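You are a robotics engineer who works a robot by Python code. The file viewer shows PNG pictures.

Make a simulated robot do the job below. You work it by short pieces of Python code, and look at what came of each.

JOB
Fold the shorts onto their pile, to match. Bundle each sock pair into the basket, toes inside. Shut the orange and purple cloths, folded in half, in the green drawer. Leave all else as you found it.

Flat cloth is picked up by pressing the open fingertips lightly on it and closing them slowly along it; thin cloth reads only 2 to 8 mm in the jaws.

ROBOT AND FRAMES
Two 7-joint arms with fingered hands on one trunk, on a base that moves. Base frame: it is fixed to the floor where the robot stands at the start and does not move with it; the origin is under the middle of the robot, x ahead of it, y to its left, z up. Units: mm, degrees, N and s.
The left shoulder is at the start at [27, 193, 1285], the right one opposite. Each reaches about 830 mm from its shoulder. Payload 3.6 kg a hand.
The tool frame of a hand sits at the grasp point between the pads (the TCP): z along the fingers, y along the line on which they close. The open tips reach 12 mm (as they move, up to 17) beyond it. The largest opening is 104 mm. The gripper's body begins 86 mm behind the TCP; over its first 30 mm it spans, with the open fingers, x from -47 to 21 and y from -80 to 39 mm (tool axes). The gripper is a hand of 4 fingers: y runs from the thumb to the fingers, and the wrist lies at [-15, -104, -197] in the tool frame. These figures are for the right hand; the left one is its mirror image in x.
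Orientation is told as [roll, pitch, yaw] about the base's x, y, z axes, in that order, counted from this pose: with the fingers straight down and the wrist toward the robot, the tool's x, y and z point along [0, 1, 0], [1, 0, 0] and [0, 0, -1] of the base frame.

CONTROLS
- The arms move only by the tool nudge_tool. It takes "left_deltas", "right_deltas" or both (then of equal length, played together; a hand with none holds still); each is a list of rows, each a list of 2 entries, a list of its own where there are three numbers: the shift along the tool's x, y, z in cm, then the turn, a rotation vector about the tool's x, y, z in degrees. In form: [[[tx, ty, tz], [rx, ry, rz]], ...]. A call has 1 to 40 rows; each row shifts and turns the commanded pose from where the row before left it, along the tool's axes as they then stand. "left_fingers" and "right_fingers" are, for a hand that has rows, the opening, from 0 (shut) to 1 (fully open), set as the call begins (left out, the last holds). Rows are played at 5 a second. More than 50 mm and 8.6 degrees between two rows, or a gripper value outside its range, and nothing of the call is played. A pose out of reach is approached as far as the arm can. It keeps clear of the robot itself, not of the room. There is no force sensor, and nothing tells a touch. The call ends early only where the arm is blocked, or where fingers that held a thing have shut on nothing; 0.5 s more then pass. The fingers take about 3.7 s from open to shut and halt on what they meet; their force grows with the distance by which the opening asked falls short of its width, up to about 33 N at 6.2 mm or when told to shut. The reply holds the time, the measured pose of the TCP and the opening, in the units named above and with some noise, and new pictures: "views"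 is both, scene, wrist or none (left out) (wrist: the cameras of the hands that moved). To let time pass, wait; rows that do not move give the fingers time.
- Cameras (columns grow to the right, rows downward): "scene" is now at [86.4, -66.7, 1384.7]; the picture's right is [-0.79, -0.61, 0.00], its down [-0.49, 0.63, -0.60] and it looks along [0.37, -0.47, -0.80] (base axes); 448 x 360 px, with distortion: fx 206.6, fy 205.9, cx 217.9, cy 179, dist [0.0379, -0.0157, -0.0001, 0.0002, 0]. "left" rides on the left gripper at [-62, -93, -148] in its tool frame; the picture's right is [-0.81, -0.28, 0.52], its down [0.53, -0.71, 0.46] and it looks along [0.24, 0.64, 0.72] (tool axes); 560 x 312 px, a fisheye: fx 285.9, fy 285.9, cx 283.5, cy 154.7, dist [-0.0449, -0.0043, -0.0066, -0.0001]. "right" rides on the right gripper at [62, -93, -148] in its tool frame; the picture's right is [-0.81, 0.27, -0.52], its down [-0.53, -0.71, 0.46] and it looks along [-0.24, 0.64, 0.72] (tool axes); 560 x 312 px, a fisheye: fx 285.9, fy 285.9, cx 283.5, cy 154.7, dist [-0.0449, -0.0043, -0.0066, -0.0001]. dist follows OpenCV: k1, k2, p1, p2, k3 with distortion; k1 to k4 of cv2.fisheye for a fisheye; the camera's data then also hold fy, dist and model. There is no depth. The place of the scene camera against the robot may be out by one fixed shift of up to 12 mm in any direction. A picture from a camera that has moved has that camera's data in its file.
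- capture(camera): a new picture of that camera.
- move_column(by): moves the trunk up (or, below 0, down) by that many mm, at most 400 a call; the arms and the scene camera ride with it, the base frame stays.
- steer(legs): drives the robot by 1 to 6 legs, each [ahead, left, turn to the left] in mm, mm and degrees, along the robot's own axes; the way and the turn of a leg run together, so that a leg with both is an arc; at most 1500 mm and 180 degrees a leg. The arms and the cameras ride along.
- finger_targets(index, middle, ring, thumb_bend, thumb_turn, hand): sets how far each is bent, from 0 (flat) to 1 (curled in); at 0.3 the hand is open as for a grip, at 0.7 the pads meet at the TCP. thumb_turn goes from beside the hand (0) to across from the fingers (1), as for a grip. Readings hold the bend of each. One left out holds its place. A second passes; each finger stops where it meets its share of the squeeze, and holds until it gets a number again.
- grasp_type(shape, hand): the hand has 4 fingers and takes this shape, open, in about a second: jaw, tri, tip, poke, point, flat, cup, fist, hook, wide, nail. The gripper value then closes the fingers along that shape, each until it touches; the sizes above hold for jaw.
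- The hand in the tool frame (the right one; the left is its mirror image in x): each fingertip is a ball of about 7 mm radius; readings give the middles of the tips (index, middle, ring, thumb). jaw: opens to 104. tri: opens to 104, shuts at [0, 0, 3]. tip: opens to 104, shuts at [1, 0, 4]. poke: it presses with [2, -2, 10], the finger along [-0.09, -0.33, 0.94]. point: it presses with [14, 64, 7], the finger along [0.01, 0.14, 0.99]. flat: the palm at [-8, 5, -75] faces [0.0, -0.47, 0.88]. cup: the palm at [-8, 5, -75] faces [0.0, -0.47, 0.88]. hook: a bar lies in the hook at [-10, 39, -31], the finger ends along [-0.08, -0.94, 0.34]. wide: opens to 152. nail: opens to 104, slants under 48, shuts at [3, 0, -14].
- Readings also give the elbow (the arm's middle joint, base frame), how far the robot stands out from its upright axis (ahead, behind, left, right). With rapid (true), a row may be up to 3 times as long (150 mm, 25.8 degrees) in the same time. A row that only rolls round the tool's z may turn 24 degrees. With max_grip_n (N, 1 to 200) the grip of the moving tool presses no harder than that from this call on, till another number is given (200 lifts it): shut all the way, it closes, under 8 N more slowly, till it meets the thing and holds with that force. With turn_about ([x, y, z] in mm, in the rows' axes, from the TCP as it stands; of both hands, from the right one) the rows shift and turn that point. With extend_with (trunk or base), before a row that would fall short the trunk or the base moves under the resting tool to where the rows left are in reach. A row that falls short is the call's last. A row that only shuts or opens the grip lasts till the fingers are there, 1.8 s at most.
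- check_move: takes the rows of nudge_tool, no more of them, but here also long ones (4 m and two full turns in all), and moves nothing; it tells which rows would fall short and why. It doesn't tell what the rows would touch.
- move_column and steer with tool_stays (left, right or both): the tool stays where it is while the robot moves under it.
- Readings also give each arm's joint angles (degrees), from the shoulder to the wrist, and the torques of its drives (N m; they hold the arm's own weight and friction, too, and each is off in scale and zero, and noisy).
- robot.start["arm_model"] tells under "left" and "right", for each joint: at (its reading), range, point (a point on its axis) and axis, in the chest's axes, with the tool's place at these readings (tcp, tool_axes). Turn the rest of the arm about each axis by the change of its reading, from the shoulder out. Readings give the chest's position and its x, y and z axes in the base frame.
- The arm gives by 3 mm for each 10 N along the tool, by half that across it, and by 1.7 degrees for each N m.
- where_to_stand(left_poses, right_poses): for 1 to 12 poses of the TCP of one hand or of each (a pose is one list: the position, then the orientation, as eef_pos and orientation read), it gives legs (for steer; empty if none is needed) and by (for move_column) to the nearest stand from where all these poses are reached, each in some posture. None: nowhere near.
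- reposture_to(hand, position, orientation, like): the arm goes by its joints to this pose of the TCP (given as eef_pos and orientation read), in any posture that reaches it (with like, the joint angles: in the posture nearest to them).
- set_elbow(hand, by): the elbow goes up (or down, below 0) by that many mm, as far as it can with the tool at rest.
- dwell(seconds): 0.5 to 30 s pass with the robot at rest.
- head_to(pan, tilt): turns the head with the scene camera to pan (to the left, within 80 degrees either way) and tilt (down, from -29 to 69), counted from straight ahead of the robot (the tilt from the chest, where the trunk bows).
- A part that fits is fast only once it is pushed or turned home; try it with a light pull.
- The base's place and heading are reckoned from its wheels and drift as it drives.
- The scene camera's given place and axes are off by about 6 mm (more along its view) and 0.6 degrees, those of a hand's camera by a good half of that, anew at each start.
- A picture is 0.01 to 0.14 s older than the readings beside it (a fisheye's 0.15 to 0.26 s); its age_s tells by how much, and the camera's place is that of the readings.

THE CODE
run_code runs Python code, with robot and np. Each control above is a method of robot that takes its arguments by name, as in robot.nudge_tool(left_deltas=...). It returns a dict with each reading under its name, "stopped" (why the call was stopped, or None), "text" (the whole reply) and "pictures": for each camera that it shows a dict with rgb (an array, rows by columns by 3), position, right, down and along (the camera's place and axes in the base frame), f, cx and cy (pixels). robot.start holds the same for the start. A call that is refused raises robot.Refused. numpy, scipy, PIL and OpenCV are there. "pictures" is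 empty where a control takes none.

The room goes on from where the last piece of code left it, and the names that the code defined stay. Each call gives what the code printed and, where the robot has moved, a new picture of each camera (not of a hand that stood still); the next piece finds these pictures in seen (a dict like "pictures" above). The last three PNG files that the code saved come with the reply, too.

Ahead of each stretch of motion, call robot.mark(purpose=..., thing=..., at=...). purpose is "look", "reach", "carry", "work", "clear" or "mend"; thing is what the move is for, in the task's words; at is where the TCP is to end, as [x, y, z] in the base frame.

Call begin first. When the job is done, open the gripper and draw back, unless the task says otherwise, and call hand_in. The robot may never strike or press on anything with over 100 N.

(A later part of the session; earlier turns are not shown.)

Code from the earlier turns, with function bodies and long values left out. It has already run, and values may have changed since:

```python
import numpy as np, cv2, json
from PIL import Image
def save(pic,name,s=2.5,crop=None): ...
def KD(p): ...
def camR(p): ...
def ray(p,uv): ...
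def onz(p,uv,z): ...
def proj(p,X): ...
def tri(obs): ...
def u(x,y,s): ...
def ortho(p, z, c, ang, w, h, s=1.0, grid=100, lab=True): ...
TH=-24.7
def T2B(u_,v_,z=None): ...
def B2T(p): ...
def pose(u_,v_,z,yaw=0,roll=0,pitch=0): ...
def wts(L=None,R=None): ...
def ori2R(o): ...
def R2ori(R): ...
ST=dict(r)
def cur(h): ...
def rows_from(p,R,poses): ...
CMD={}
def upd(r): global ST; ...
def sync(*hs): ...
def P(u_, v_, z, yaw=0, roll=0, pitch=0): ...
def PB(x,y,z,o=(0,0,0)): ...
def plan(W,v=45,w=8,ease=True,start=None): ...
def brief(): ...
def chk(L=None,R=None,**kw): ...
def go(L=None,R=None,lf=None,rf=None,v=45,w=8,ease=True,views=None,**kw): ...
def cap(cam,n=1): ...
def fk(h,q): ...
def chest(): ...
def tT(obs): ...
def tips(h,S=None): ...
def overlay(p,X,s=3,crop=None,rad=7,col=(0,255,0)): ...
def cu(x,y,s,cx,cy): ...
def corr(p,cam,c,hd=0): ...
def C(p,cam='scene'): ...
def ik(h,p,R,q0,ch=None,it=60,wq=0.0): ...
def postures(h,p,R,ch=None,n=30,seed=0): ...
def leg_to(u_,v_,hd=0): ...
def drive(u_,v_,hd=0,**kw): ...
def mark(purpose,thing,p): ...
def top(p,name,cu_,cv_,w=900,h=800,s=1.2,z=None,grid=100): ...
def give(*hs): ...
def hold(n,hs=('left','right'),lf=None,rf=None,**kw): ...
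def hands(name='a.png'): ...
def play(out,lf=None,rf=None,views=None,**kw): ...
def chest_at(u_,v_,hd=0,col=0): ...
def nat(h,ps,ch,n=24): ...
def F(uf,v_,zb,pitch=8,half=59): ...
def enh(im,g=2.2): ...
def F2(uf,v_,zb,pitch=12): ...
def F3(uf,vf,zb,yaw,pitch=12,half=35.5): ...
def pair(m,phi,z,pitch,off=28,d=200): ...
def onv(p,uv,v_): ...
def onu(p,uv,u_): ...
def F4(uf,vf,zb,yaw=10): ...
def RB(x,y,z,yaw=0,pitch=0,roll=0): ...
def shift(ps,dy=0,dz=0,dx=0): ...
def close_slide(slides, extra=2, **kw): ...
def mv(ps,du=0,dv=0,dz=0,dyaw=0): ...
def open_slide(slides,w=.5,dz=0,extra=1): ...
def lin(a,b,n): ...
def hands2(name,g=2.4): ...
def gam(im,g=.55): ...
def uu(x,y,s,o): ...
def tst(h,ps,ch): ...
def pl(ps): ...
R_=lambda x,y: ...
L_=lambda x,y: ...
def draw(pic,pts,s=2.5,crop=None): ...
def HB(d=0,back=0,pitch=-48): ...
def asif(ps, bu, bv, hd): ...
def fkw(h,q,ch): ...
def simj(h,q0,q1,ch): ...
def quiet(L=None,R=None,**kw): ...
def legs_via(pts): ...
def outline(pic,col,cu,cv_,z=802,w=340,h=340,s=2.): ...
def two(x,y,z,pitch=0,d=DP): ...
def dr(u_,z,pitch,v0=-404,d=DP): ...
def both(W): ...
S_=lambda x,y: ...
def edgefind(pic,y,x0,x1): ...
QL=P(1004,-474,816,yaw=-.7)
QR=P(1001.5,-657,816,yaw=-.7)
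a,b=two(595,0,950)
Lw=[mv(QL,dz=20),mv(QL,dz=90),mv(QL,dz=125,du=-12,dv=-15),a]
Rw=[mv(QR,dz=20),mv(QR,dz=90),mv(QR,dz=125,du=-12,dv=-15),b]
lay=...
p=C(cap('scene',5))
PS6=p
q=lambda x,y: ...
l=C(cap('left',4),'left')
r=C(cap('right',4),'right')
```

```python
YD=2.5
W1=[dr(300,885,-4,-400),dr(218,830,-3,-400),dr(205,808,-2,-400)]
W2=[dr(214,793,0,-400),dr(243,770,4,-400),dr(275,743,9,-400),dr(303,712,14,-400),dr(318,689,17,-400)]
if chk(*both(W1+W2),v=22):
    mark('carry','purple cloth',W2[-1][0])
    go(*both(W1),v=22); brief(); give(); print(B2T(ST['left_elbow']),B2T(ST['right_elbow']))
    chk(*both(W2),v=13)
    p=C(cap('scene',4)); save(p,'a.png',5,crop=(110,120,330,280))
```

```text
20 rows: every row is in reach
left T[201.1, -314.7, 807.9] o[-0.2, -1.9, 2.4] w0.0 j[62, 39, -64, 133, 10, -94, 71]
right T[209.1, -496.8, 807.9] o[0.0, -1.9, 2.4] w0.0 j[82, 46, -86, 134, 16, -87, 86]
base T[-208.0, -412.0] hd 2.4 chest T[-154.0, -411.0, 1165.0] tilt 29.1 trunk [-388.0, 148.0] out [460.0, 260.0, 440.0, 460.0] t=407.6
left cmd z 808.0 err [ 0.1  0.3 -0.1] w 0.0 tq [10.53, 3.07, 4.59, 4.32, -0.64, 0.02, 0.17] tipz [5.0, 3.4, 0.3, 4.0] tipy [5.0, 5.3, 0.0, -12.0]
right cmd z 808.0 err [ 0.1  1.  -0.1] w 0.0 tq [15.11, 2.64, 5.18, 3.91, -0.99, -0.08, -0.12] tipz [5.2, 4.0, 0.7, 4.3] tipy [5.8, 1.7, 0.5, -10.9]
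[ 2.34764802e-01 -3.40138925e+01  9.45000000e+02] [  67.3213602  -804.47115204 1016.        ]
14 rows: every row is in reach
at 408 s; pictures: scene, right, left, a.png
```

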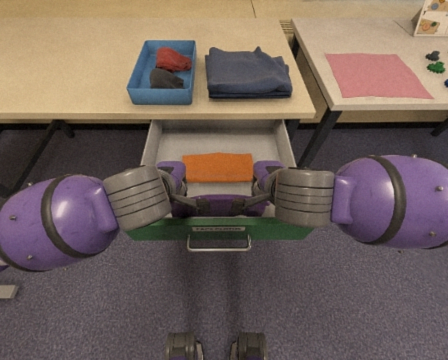

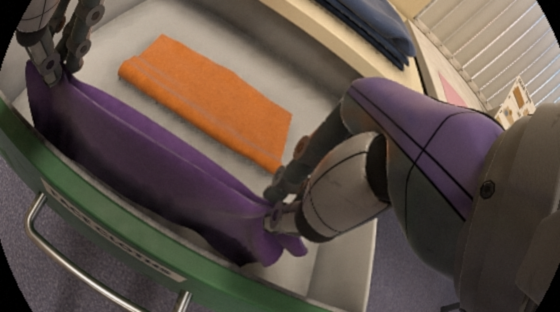

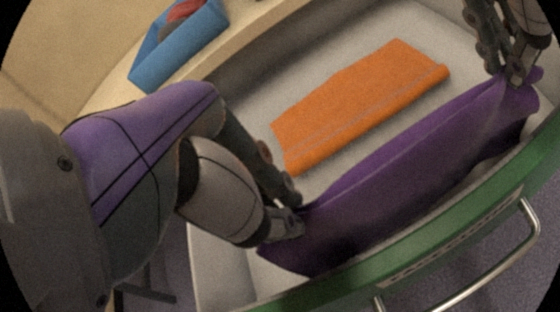

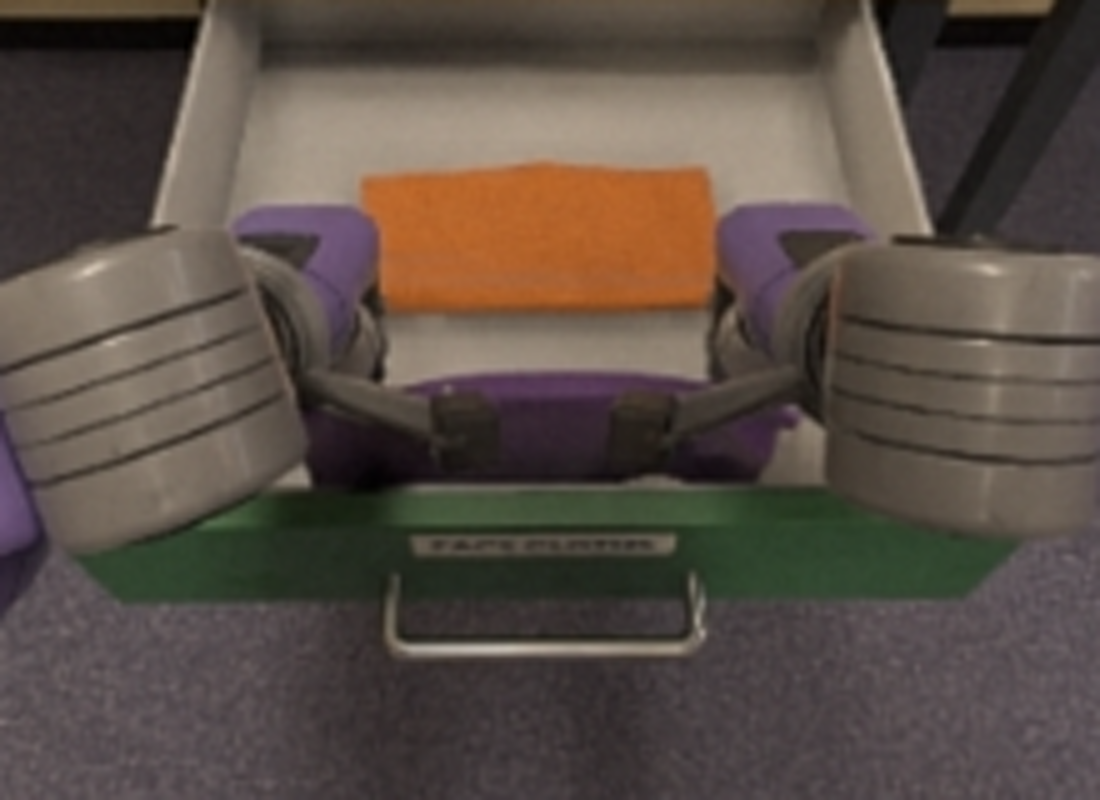

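```python
mark('work','purple cloth',W2[-1][0])
go(*both(W2),v=13); brief(); give(); print(B2T(ST['left_elbow']),B2T(ST['right_elbow']))
p=C(cap('scene',4)); save(p,'a.png',5,crop=(110,120,330,280)); l=C(cap('left',4),'left'); r=C(cap('right',4),'right')
Image.fromarray(gam(np.hstack([ortho(l,665,T2B(270,-404),TH,340,240,1.7,50),ortho(r,665,T2B(270,-404),TH,340,240,1.7,50)]),.75)).save('b.png')
```

```text
left T[313.6, -310.0, 689.0] o[-0.0, 16.9, 2.4] w0.0 j[70, 24, -62, 83, 31, -74, 51]
right T[321.7, -492.6, 688.9] o[-0.1, 17.2, 2.5] w0.0 j[85, 30, -85, 83, 43, -63, 61]
base T[-208.0, -412.0] hd 2.4 chest T[-154.0, -411.0, 1165.0] tilt 29.1 trunk [-388.0, 148.0] out [590.0, 260.0, 380.0, 390.0] t=410.9
left cmd z 689.0 err [-0.4 -0.   0. ] w 0.0 tq [14.34, 2.11, 4.89, 4.32, -0.34, -0.02, 0.11] tipz [4.0, 3.4, 0.3, 4.0] tipy [3.3, 5.3, 0.0, -12.0]
right cmd z 689.0 err [-0.3  0.3 -0.1] w 0.0 tq [21.19, 2.81, 5.41, 3.03, -0.78, -0.04, -0.1] tipz [4.7, 4.0, 0.7, 4.3] tipy [4.7, 1.7, 0.5, -10.9]
[  56.9942472  -104.76953654  943.        ] [ 112.82187749 -726.30656335  999.        ]
at 411 s; pictures: scene, right, left, a.png, b.png
```

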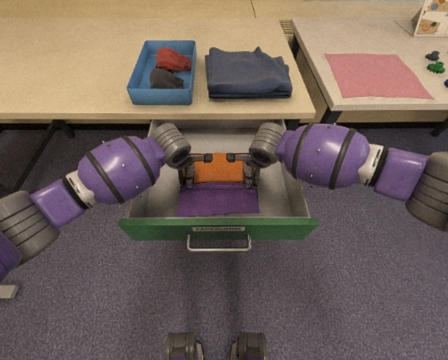

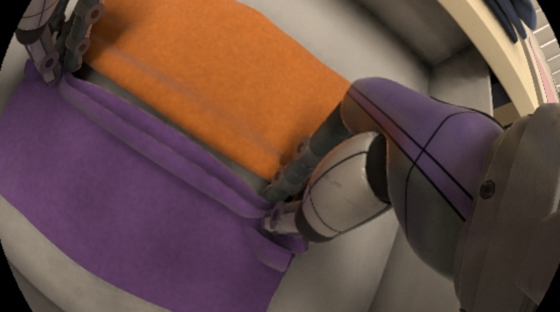

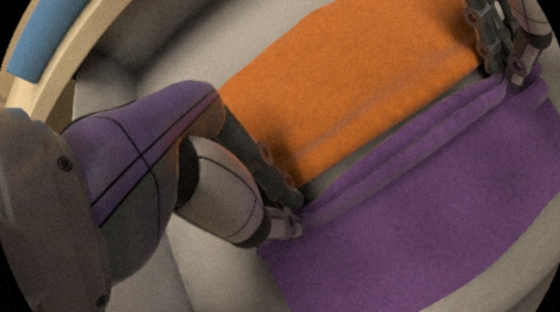

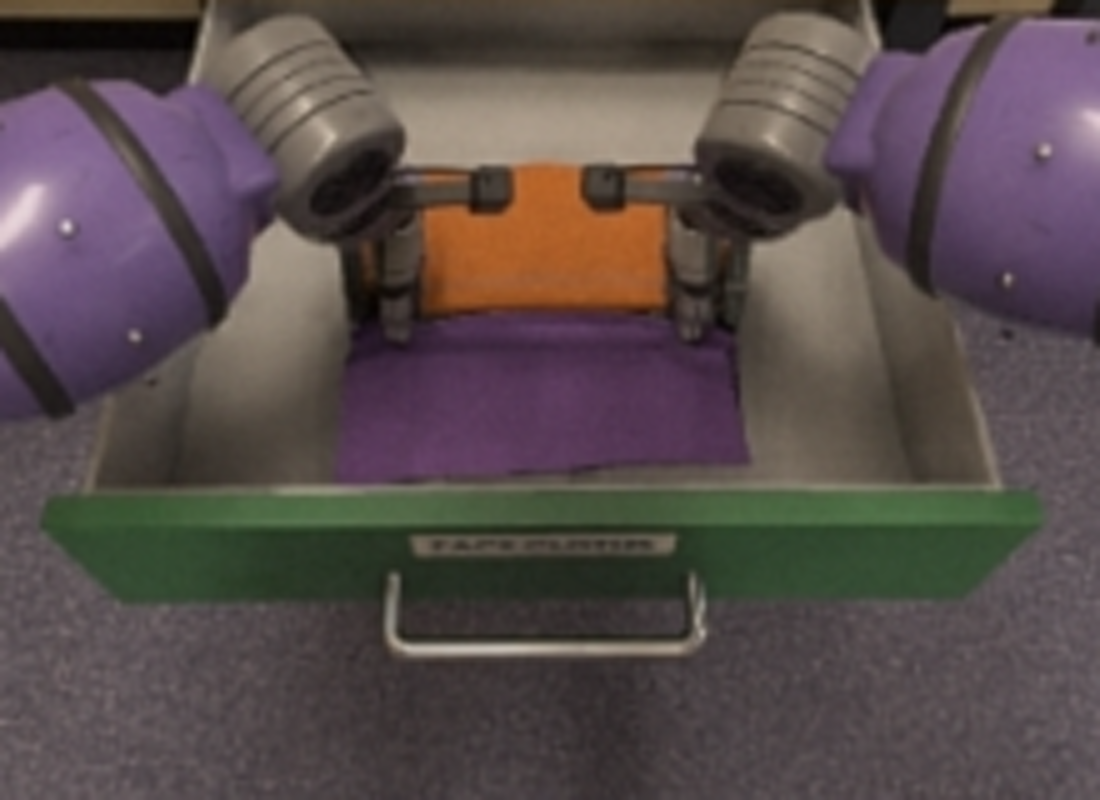

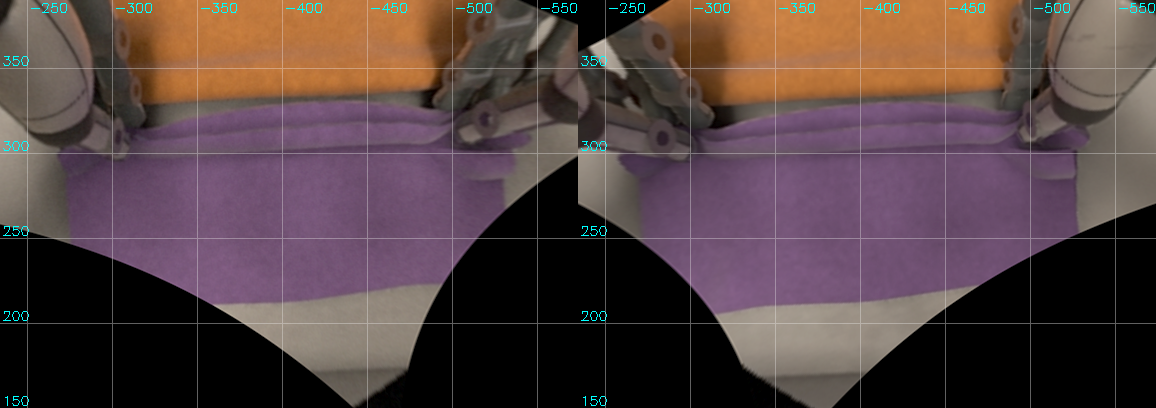

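```python
Lw=[dr(325,730,15,-400)[0],P(300,-265,810,yaw=-3,pitch=2),RB(430,250,850,yaw=-10,pitch=-10)]
Rw=[dr(325,730,15,-400)[1],P(305,-535,810,yaw=8,pitch=2),RB(420,-200,830,yaw=8,pitch=-10)]
if chk(Lw,Rw,v=[15,40,40]):
    mark('clear','purple cloth',Lw[-1])
    out={h:[mv(CMD[h],du=.4*(i+1),dz=1.3*(i+1)) for i in range(7)] for h in ('left','right')}
    play(out,.36,.36); give()
    go(Lw,Rw,v=[15,40,40]); brief()
    p=C(cap('scene',8)); PS7=p; save(gam(p['rgb'],.8),'a.png',8,crop=(155,140,280,230)); Image.fromarray(gam(ortho(p,665,T2B(330,-404),TH,400,340,2.4,50),.8)).save('b.png')
    l=C(cap('left',6),'left'); r=C(cap('right',6),'right')
    Image.fromarray(gam(np.hstack([ortho(l,665,T2B(300,-404),TH,340,340,1.7,50),ortho(r,665,T2B(300,-404),TH,340,340,1.7,50)]),.75)).save('c.png')
```

```text
10 rows: every row is in reach
left cmd z 698.1 err [-0.3  0.6  0.3] w 39.1 tq [15.51, 0.84, 4.63, 4.81, -0.3, 0.17, 0.17] tipz [4.4, 3.9, -0.8, 2.7] tipy [26.3, 25.2, 26.2, -26.7]
right cmd z 698.1 err [0.3 0.1 0.6] w 37.0 tq [21.12, 1.98, 5.62, 3.1, -0.48, 0.28, -0.08] tipz [3.3, 4.3, -0.1, 3.2] tipy [26.4, 25.5, 26.0, -25.7]
left T[210.7, -143.4, 849.9] o[0.0, -10.0, -7.7] w39.1 j[50, 83, -49, 136, 21, -47, 65]
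right T[220.1, -594.1, 830.1] o[-0.1, -10.1, 10.3] w37.0 j[78, 72, -83, 139, 10, -60, 78]
base T[-208.0, -412.0] hd 2.4 chest T[-154.0, -411.0, 1165.0] tilt 29.1 trunk [-388.0, 148.0] out [490.0, 260.0, 570.0, 540.0] t=415.3
at 415 s; pictures: scene, right, left, a.png, b.png, c.png
```

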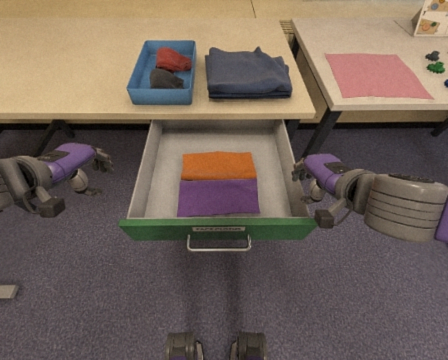

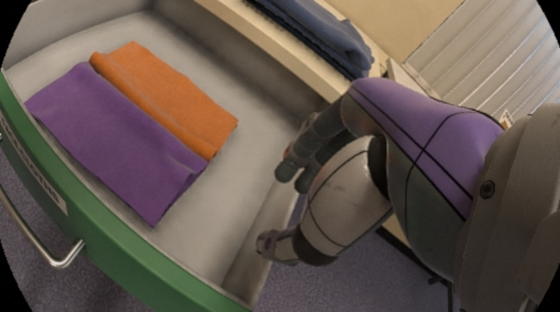

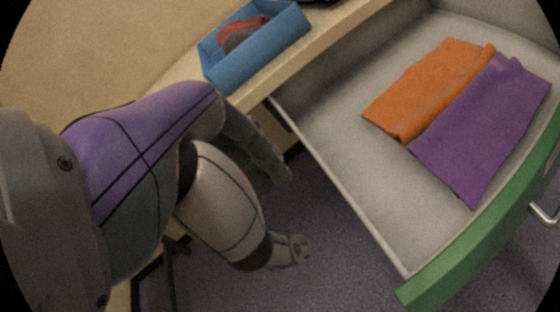

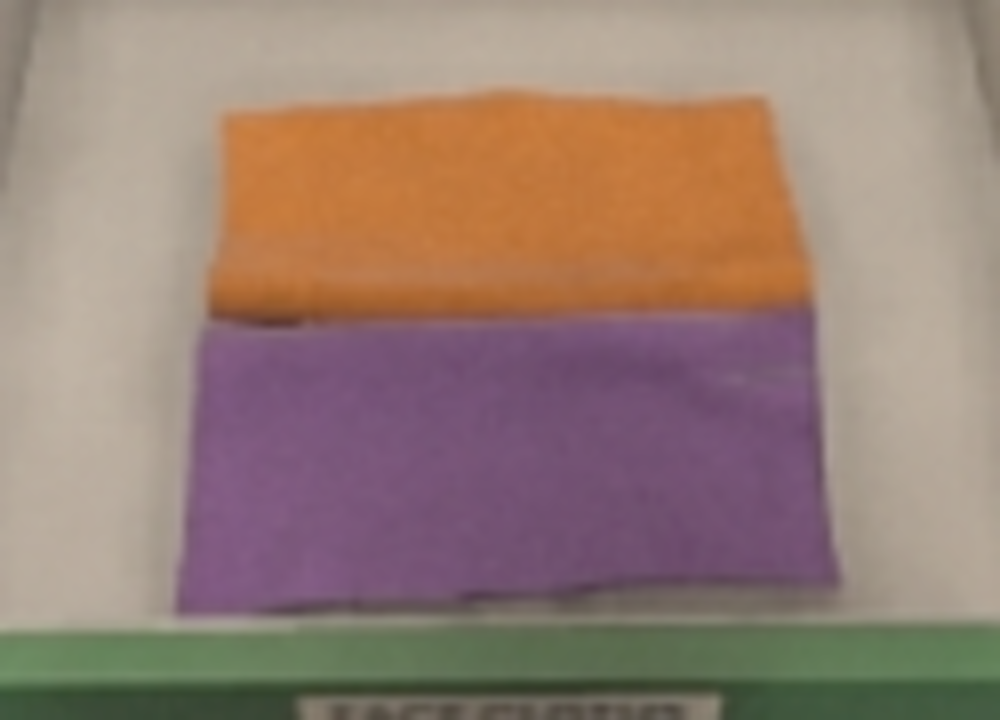

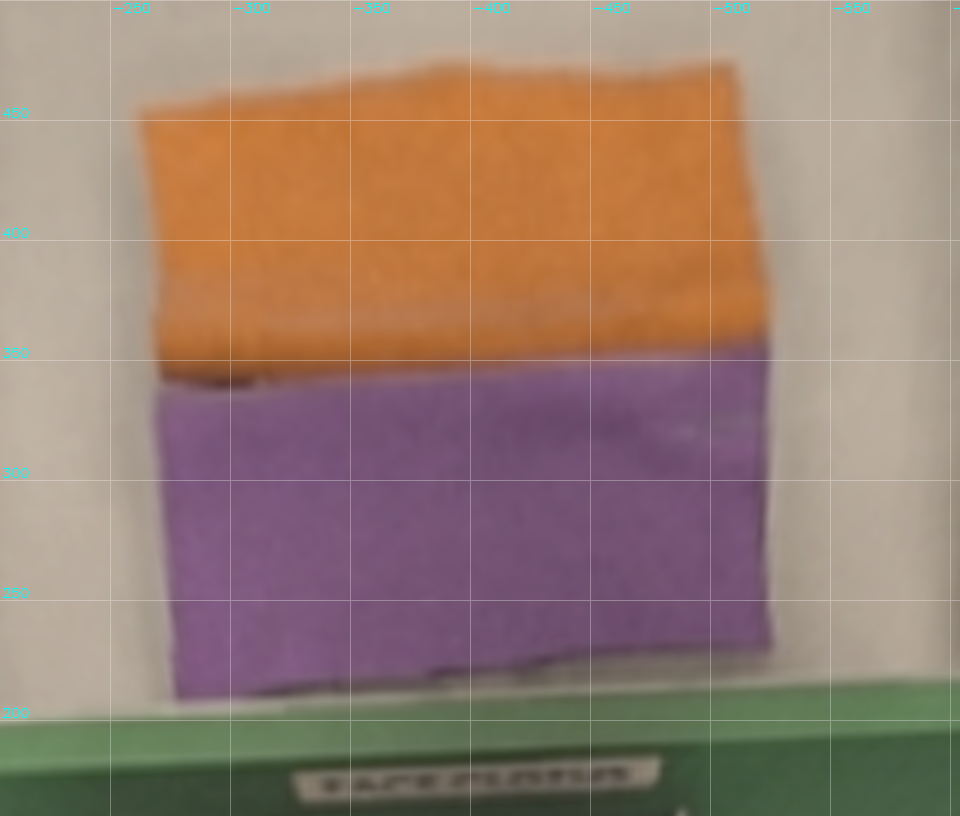

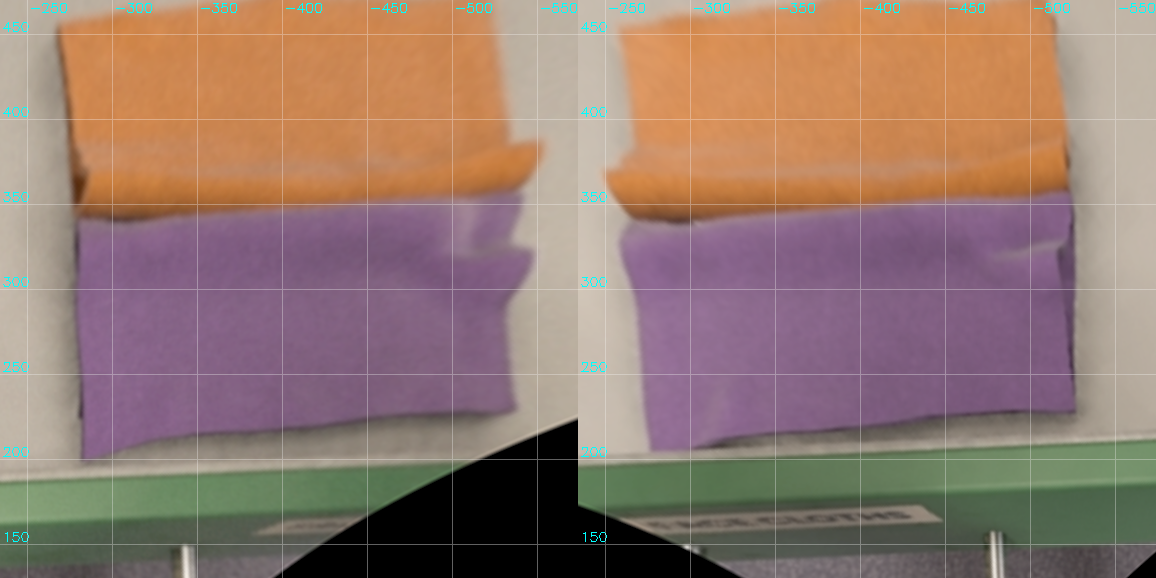

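```python
l=C(cap('left',14),'left'); r=C(cap('right',14),'right'); PL8,PR8=l,r
save(gam(l['rgb'],.7),'a.png',5.5,crop=(350,25,560,220)); save(gam(r['rgb'],.7),'b.png',5,crop=(15,30,250,235))
```

```text
at 415 s; pictures: a.png, b.png
```

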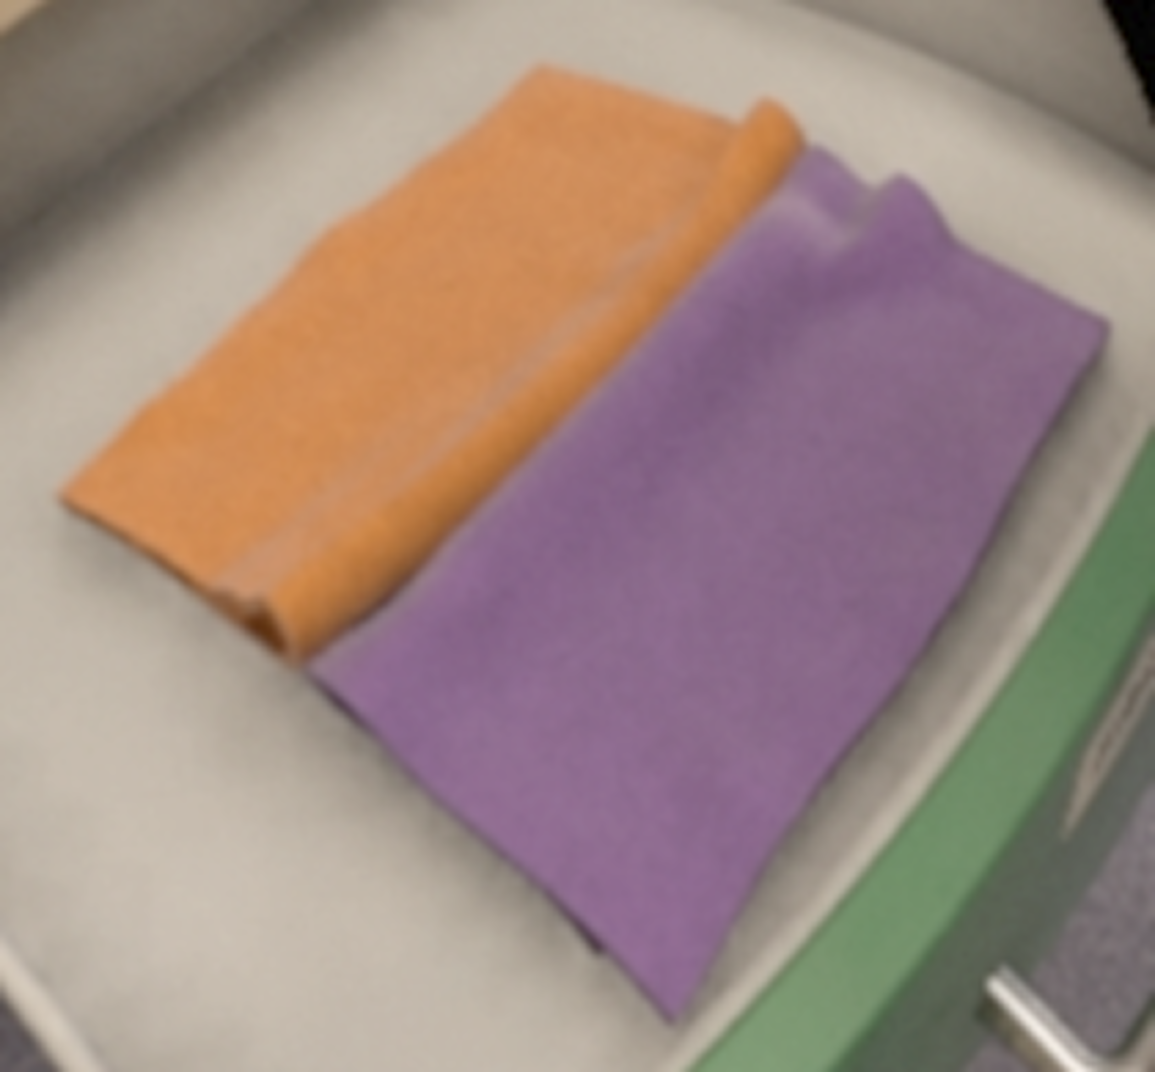

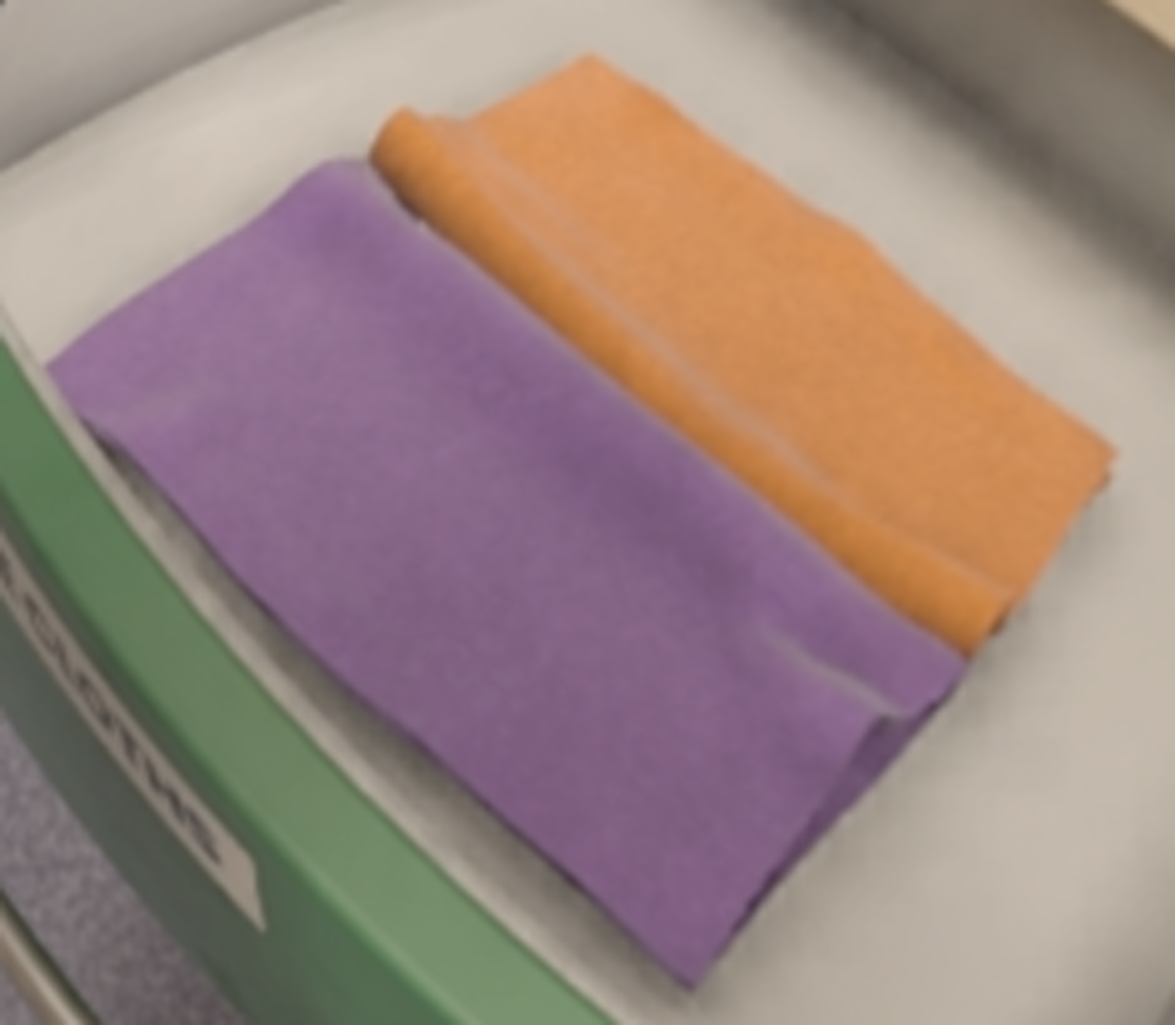

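```python
L_=lambda x,y:(l,uu(x,y,5.5,(350,25))); R_=lambda x,y:(r,uu(x,y,5,(15,30)))
for nm,o,z in [('purple top NL',L_(677,1022),664),('purple bottom NL',L_(598,953),663),('purple fold L',L_(308,668),665),('purple NR',R_(693,988),664),('purple fold R',R_(965,660),665),('orange top FR',R_(1117,452),666),('orange bottom FR',R_(1108,482),663),('orange FL',L_(57,495),665),('orange fold L',L_(297,658),665)]:
    print(nm,B2T(onz(*o,z)).round(1))
print('orange roll left',tT([L_(262,600),R_(405,110)]),'right',tT([L_(766,99),R_(1003,598)]))
print('purple wrinkle',tT([L_(903,177),R_(880,712)]),'purple NL',tT([L_(677,1022),R_(45,368)]),'NR',tT([L_(1110,322),R_(693,988)]))
```

```text
purple top NL [[ 199.1 -283.3  664. ]]
purple bottom NL [[ 225.4 -281.1  663. ]]
purple fold L [[ 340.3 -280.1  665. ]]
purple NR [[ 228.9 -526.1  664. ]]
purple fold R [[ 357.3 -521.8  665. ]]
orange top FR [[ 471.1 -509.8  666. ]]
orange bottom FR [[ 459.5 -514.5  663. ]]
orange FL [[ 456. -268.  665.]]
orange fold L [[ 345.3 -280.1  665. ]]
orange roll left ([344.6, -277.5, 690.9], [0.6, 0.6]) right ([359.3, -520.8, 691.8], [0.6, 0.6])
purple wrinkle ([303.1, -518.5, 690.1], [0.8, 0.8]) purple NL ([200.4, -282.2, 669.1], [2.9, 2.9]) NR ([224.3, -527.1, 674.3], [0.1, 0.1])
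at 415 s; pictures: none, as the robot has not moved
```

```python
E0=P(420,-385,675,yaw=4); E1=mv(E0,32,1.4)
Rw=[P(330,-470,800,yaw=8,pitch=-4),mv(E0,dz=45,du=-8,dv=-6),mv(E0,dz=6),E0]
if chk(None,Rw+[E1,mv(E1,dz=40,du=-10)],v=30):
    mark('mend','orange cloth',E1)
    go(None,Rw,v=[42,35,15,4]); give('right')
    e=B2T(cur('right')[0]-CMD['right'][0])
    if 0.9<e[2]<4.5:
        go(None,[E1],v=8); give('right')
        l=C(cap('left',10),'left'); save(gam(l['rgb'],.7),'a.png',5,crop=(330,0,560,220))
```

```text
16 rows: every row is in reach
right cmd z 675.0 err [1.  1.3 4.6] w 37.8 tq [17.71, -0.69, 3.16, 2.2, -0.14, 0.16, -0.08] tipz [3.1, 3.2, -0.1, 3.1] tipy [24.9, 24.6, 26.0, -27.0]
at 419 s; pictures: scene, right
```

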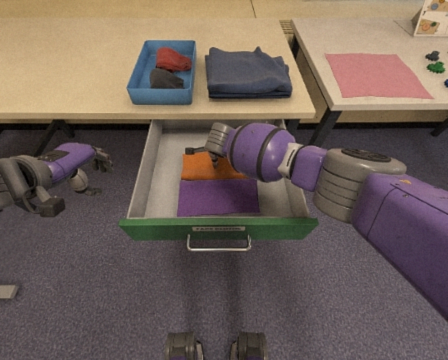

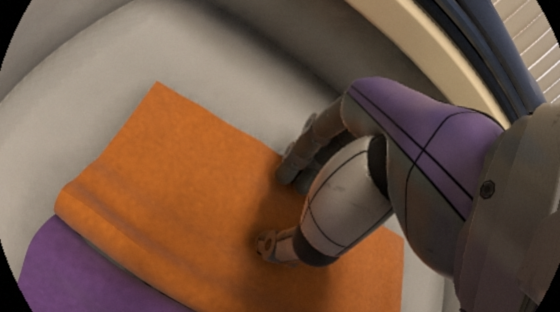

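```python
E1=mv(E0,32,1.4,3.2)
go(None,[mv(E0,1,0,3.2),E1],v=[3.4,8],ease=False); give('right')
l=C(cap('left',10),'left'); save(gam(l['rgb'],.7),'a.png',5,crop=(330,0,560,220))
```

```text
right cmd z 678.2 err [0.3 1.1 2.7] w 35.0 tq [20.96, -0.86, 2.78, 2.26, -0.6, 0.23, -0.08] tipz [4.2, 3.7, -0.1, 4.2] tipy [25.5, 25.1, 26.0, -26.8]
at 420 s; pictures: scene, right, a.png
```

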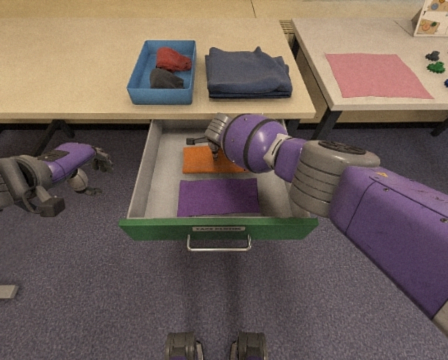

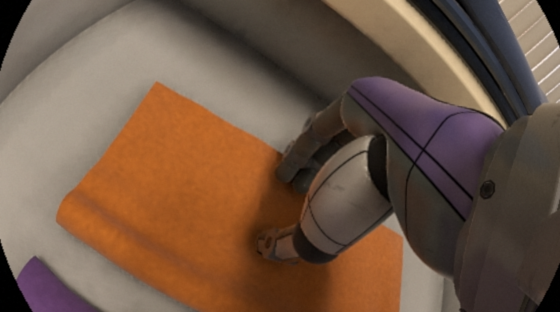

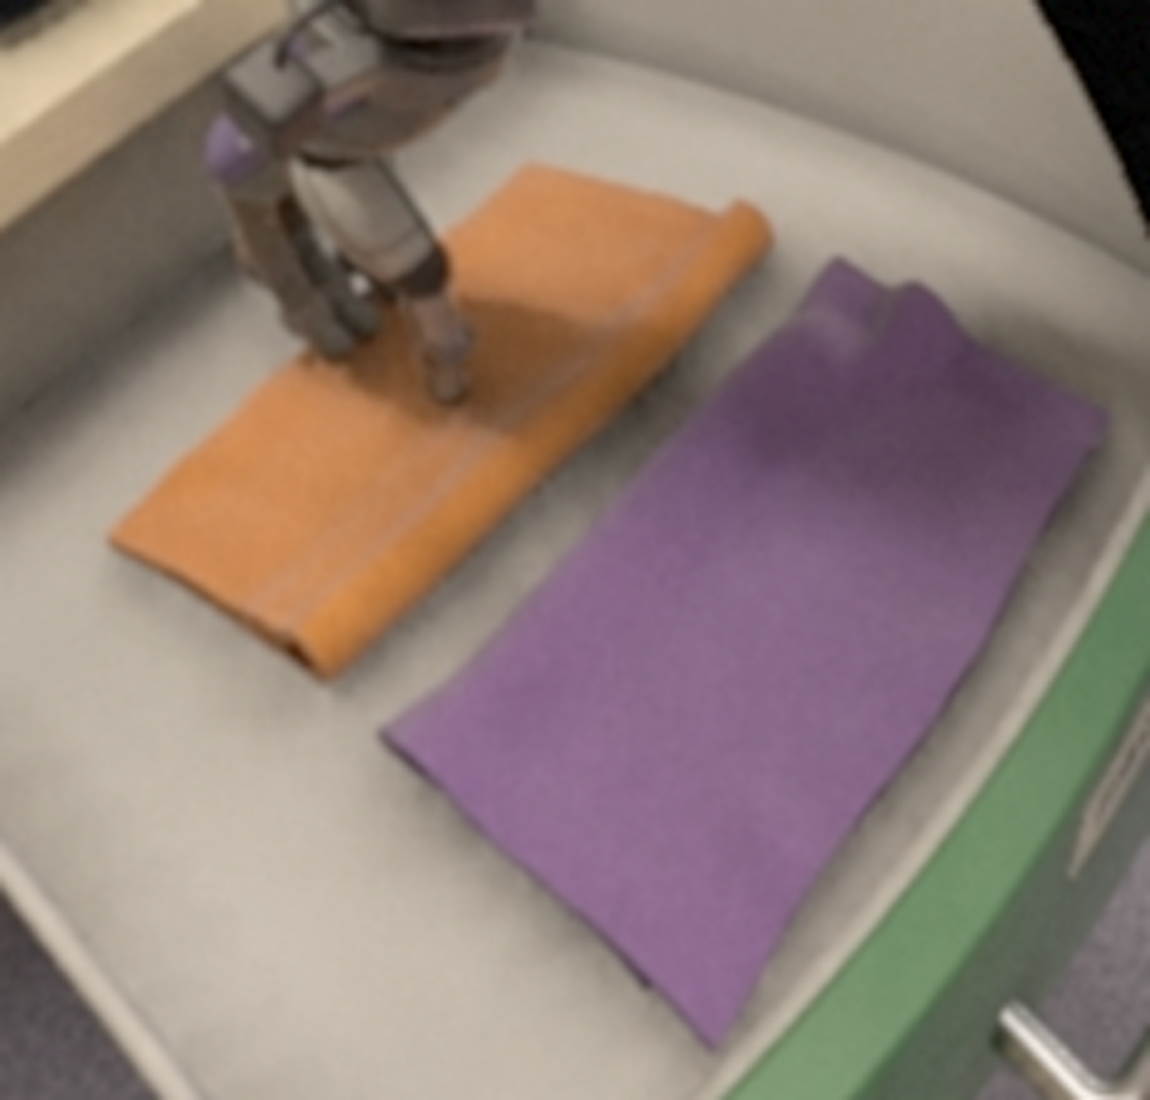

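```python
a_=np.radians(2.5)
def PU(d,z=708,pitch=-45): return P(141+d*np.cos(a_),-575+d*np.sin(a_),z,yaw=2.5,pitch=pitch)   # tips touch the open front at d=0
Rw=[mv(E1,du=-6,dz=40),P(330,-480,805,yaw=5,pitch=-10),P(160,-570,815,yaw=3,pitch=-28),PU(-35,765,-40),PU(-15)]
chk(None,Rw+[PU(200),PU(382)],v=40)
p=C(cap('scene',6)); l=C(cap('left',6),'left')
save(gam(p['rgb'],.8),'a.png',5,crop=(110,90,340,260))
```

```text
25 rows: right hand would fall short: row 11 (row 11: joint 4 at its end (1 is at the shoulder); short by 12.0 mm and 1.0 degrees; another posture of the arm reaches the last pose; with extend_with the robot looks for a place from which the rows are in reach)
at 420 s; pictures: scene, a.png
```

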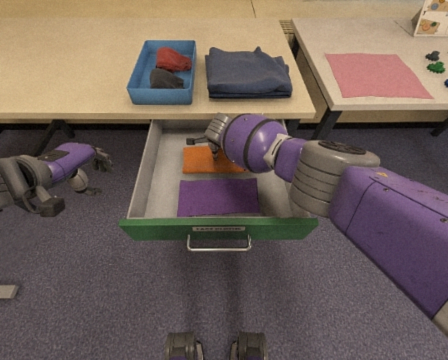

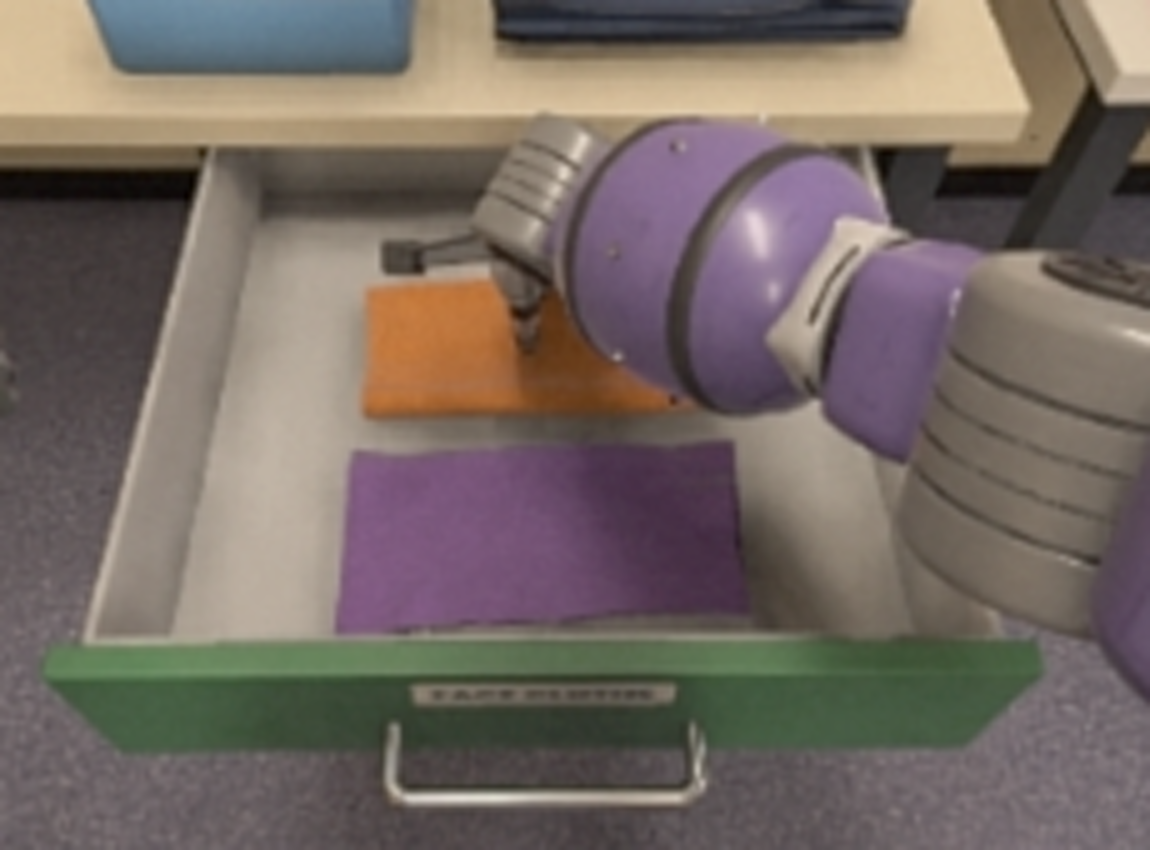

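```python
Rw=[mv(E1,du=-6,dz=40),P(330,-485,795,yaw=5,pitch=-14),P(175,-578,797,yaw=3,pitch=-38),PU(-25,762,-45),PU(-14)]
if chk(None,Rw+[PU(200),PU(382)],v=40) and chk(None,Rw,v=[18,42,42,30,25]):
    mark('reach','green drawer',PU(0))
    go(None,Rw[:1],v=18,ease=False)
    go(None,Rw[1:],rf=0,v=[42,42,30,25],max_grip_n=5); brief(); give('right')
    p=C(cap('scene',8)); PS9=p; save(gam(p['rgb'],.8),'a.png',5,crop=(110,90,340,270))
    chk(None,[PU(200),PU(382)],v=30)
```

```text
24 rows: every row is in reach
17 rows: every row is in reach
left T[211.2, -143.8, 850.0] o[0.0, -10.0, -7.6] w39.1 j[50, 83, -49, 136, 21, -47, 65]
right T[127.9, -575.0, 707.7] o[0.2, -45.3, 2.4] w0.0 j[45, 52, -102, 111, -74, -88, 121]
base T[-208.0, -412.0] hd 2.4 chest T[-153.0, -411.0, 1164.0] tilt 29.2 trunk [-388.0, 148.0] out [490.0, 260.0, 570.0, 490.0] t=424.4
right cmd z 708.0 err [ 0.8  0.6 -0.3] w 0.0 tq [4.07, 6.95, 1.95, 5.68, -1.24, -0.35, -0.09] tipz [4.2, 3.8, 0.2, 3.0] tipy [0.8, 1.7, 2.2, -8.3]
15 rows: every row is in reach
at 425 s; pictures: scene, right, a.png
```

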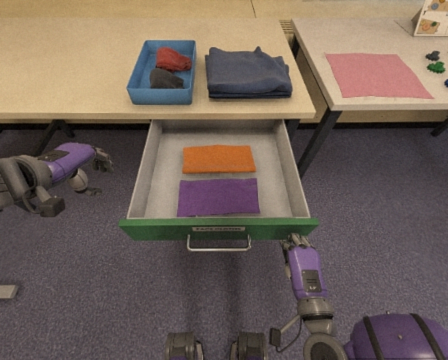

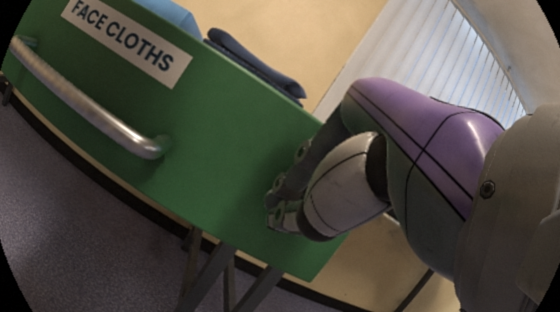

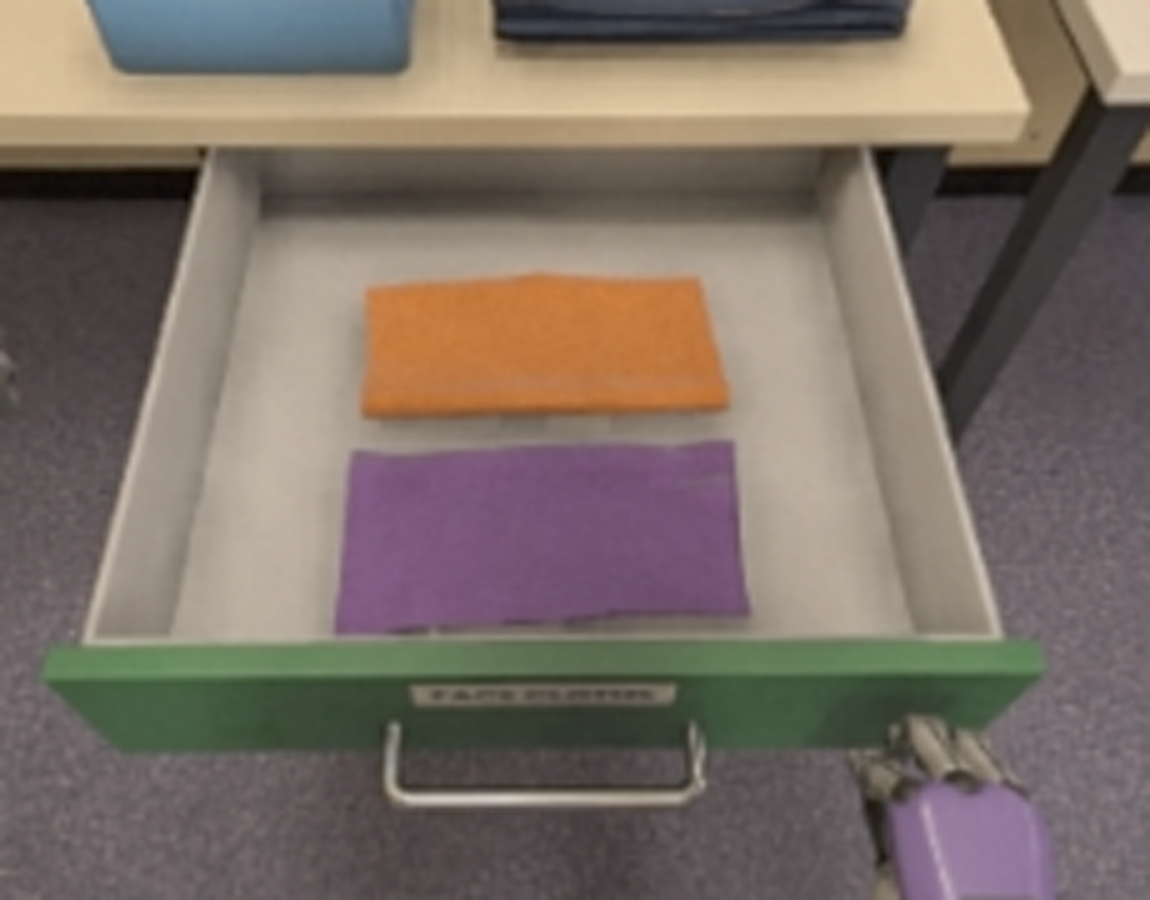

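```python
mark('work','green drawer',PU(381))
go(None,[PU(10),PU(60),PU(320),PU(364)],v=[10,20,28,14]); give('right')
p=C(cap('scene',6)); l=C(cap('left',6),'left'); r=C(cap('right',4),'right')
save(gam(p['rgb'],.8),'a.png',6,crop=(130,90,320,170)); save(gam(l['rgb'],.7),'b.png',4,crop=(220,0,480,200))
```

```text
right cmd z 708.0 err [-1.6  0.7 -0.1] w 0.0 tq [24.61, 2.39, 4.91, 2.07, -0.75, -0.8, -0.1] tipz [3.2, 2.2, 0.2, 2.7] tipy [1.4, -1.1, 2.2, -8.6]
at 429 s; pictures: scene, right, a.png, b.png
```

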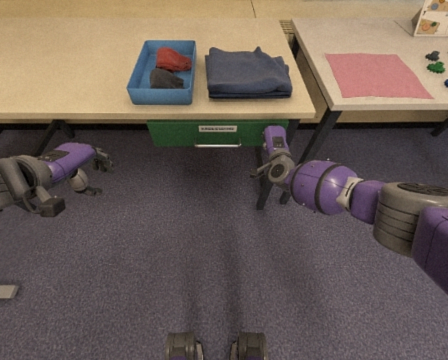

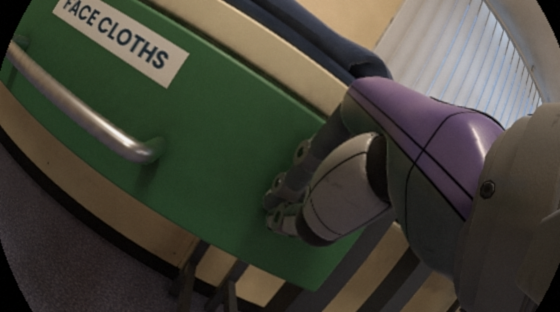

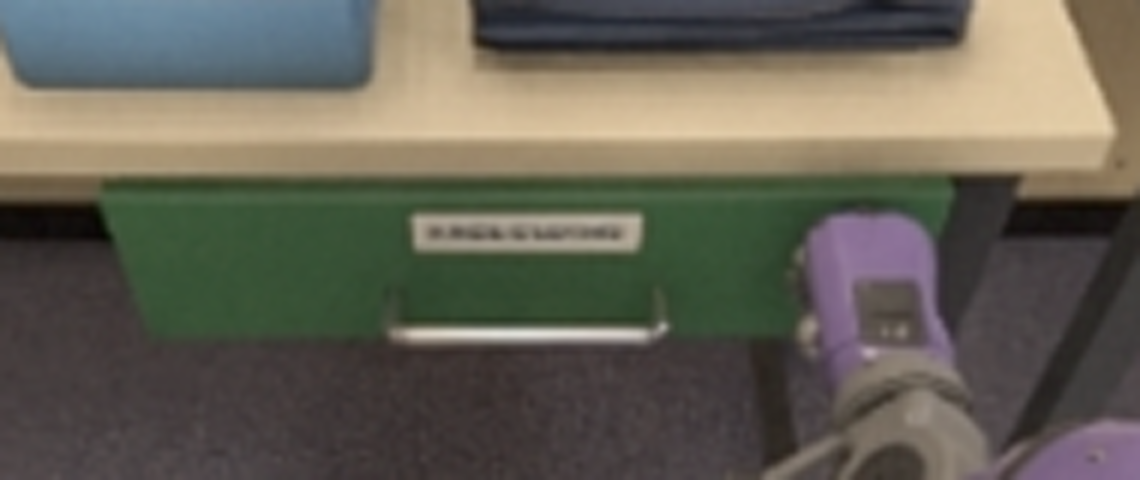

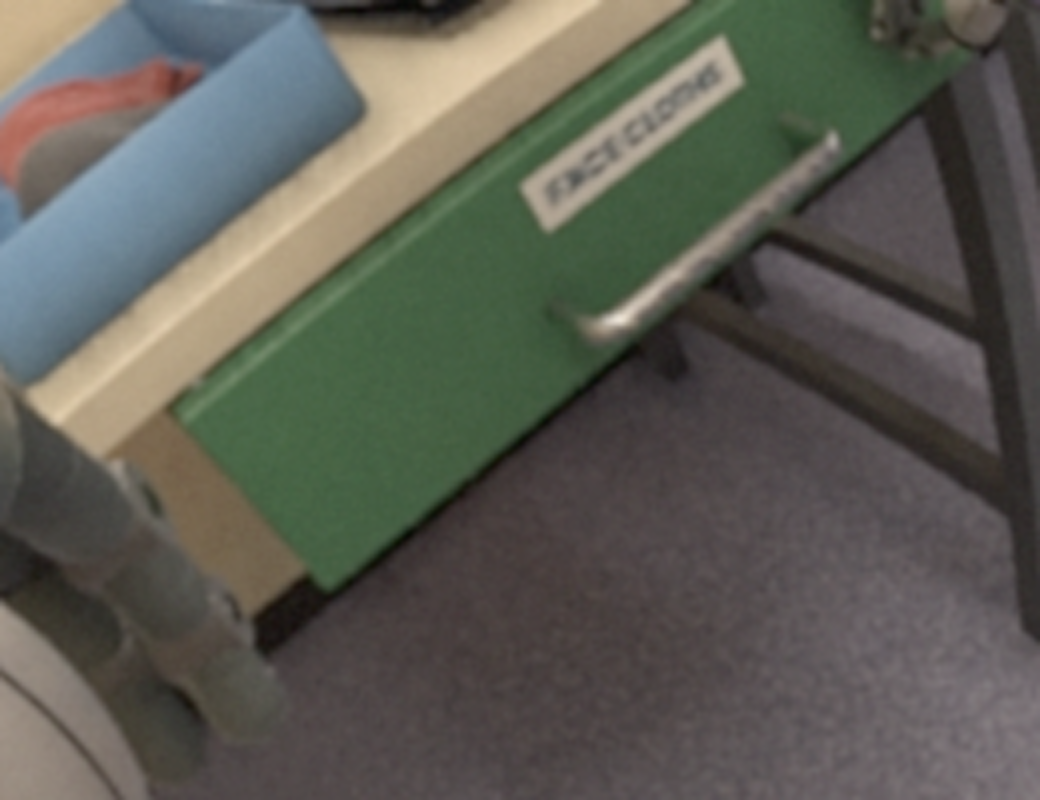

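```python
for d in (384,389,393,397):
    r_=go(None,[PU(d)],v=5,ease=False); give('right')
    e=B2T(cur('right')[0]-CMD['right'][0]); DS=d
    if e[0]<-4.5 or r_['stopped']: break
brief()
p=C(cap('scene',6)); l=C(cap('left',6),'left')
save(gam(p['rgb'],.8),'a.png',6,crop=(130,90,320,170)); save(gam(l['rgb'],.7),'b.png',4,crop=(220,0,480,200))
```

```text
right cmd z 708.0 err [-2.6  0.7  0.4] w 0.0 tq [26.42, 1.07, 4.47, 1.09, -0.95, -0.83, -0.01] tipz [2.3, 0.9, 0.2, 2.7] tipy [1.1, -3.3, 2.2, -8.6]
right cmd z 708.0 err [-5.4  0.4  1.4] w 0.0 tq [30.7, 0.9, 5.02, 0.42, -0.74, -0.6, -0.06] tipz [2.9, 0.0, -0.3, 3.4] tipy [-1.0, -4.4, 1.6, -11.2]
left T[209.4, -143.9, 850.8] o[0.1, -10.1, -7.6] w39.1 j[50, 83, -49, 136, 21, -47, 65]
right T[524.2, -557.7, 709.4] o[0.1, -45.5, 2.2] w0.0 j[78, 18, -90, 39, -61, -38, 145]
base T[-208.0, -412.0] hd 2.4 chest T[-156.0, -411.0, 1165.0] tilt 29.0 trunk [-388.0, 148.0] out [740.0, 260.0, 570.0, 330.0] t=430.9
at 431 s; pictures: scene, right, a.png, b.png
```

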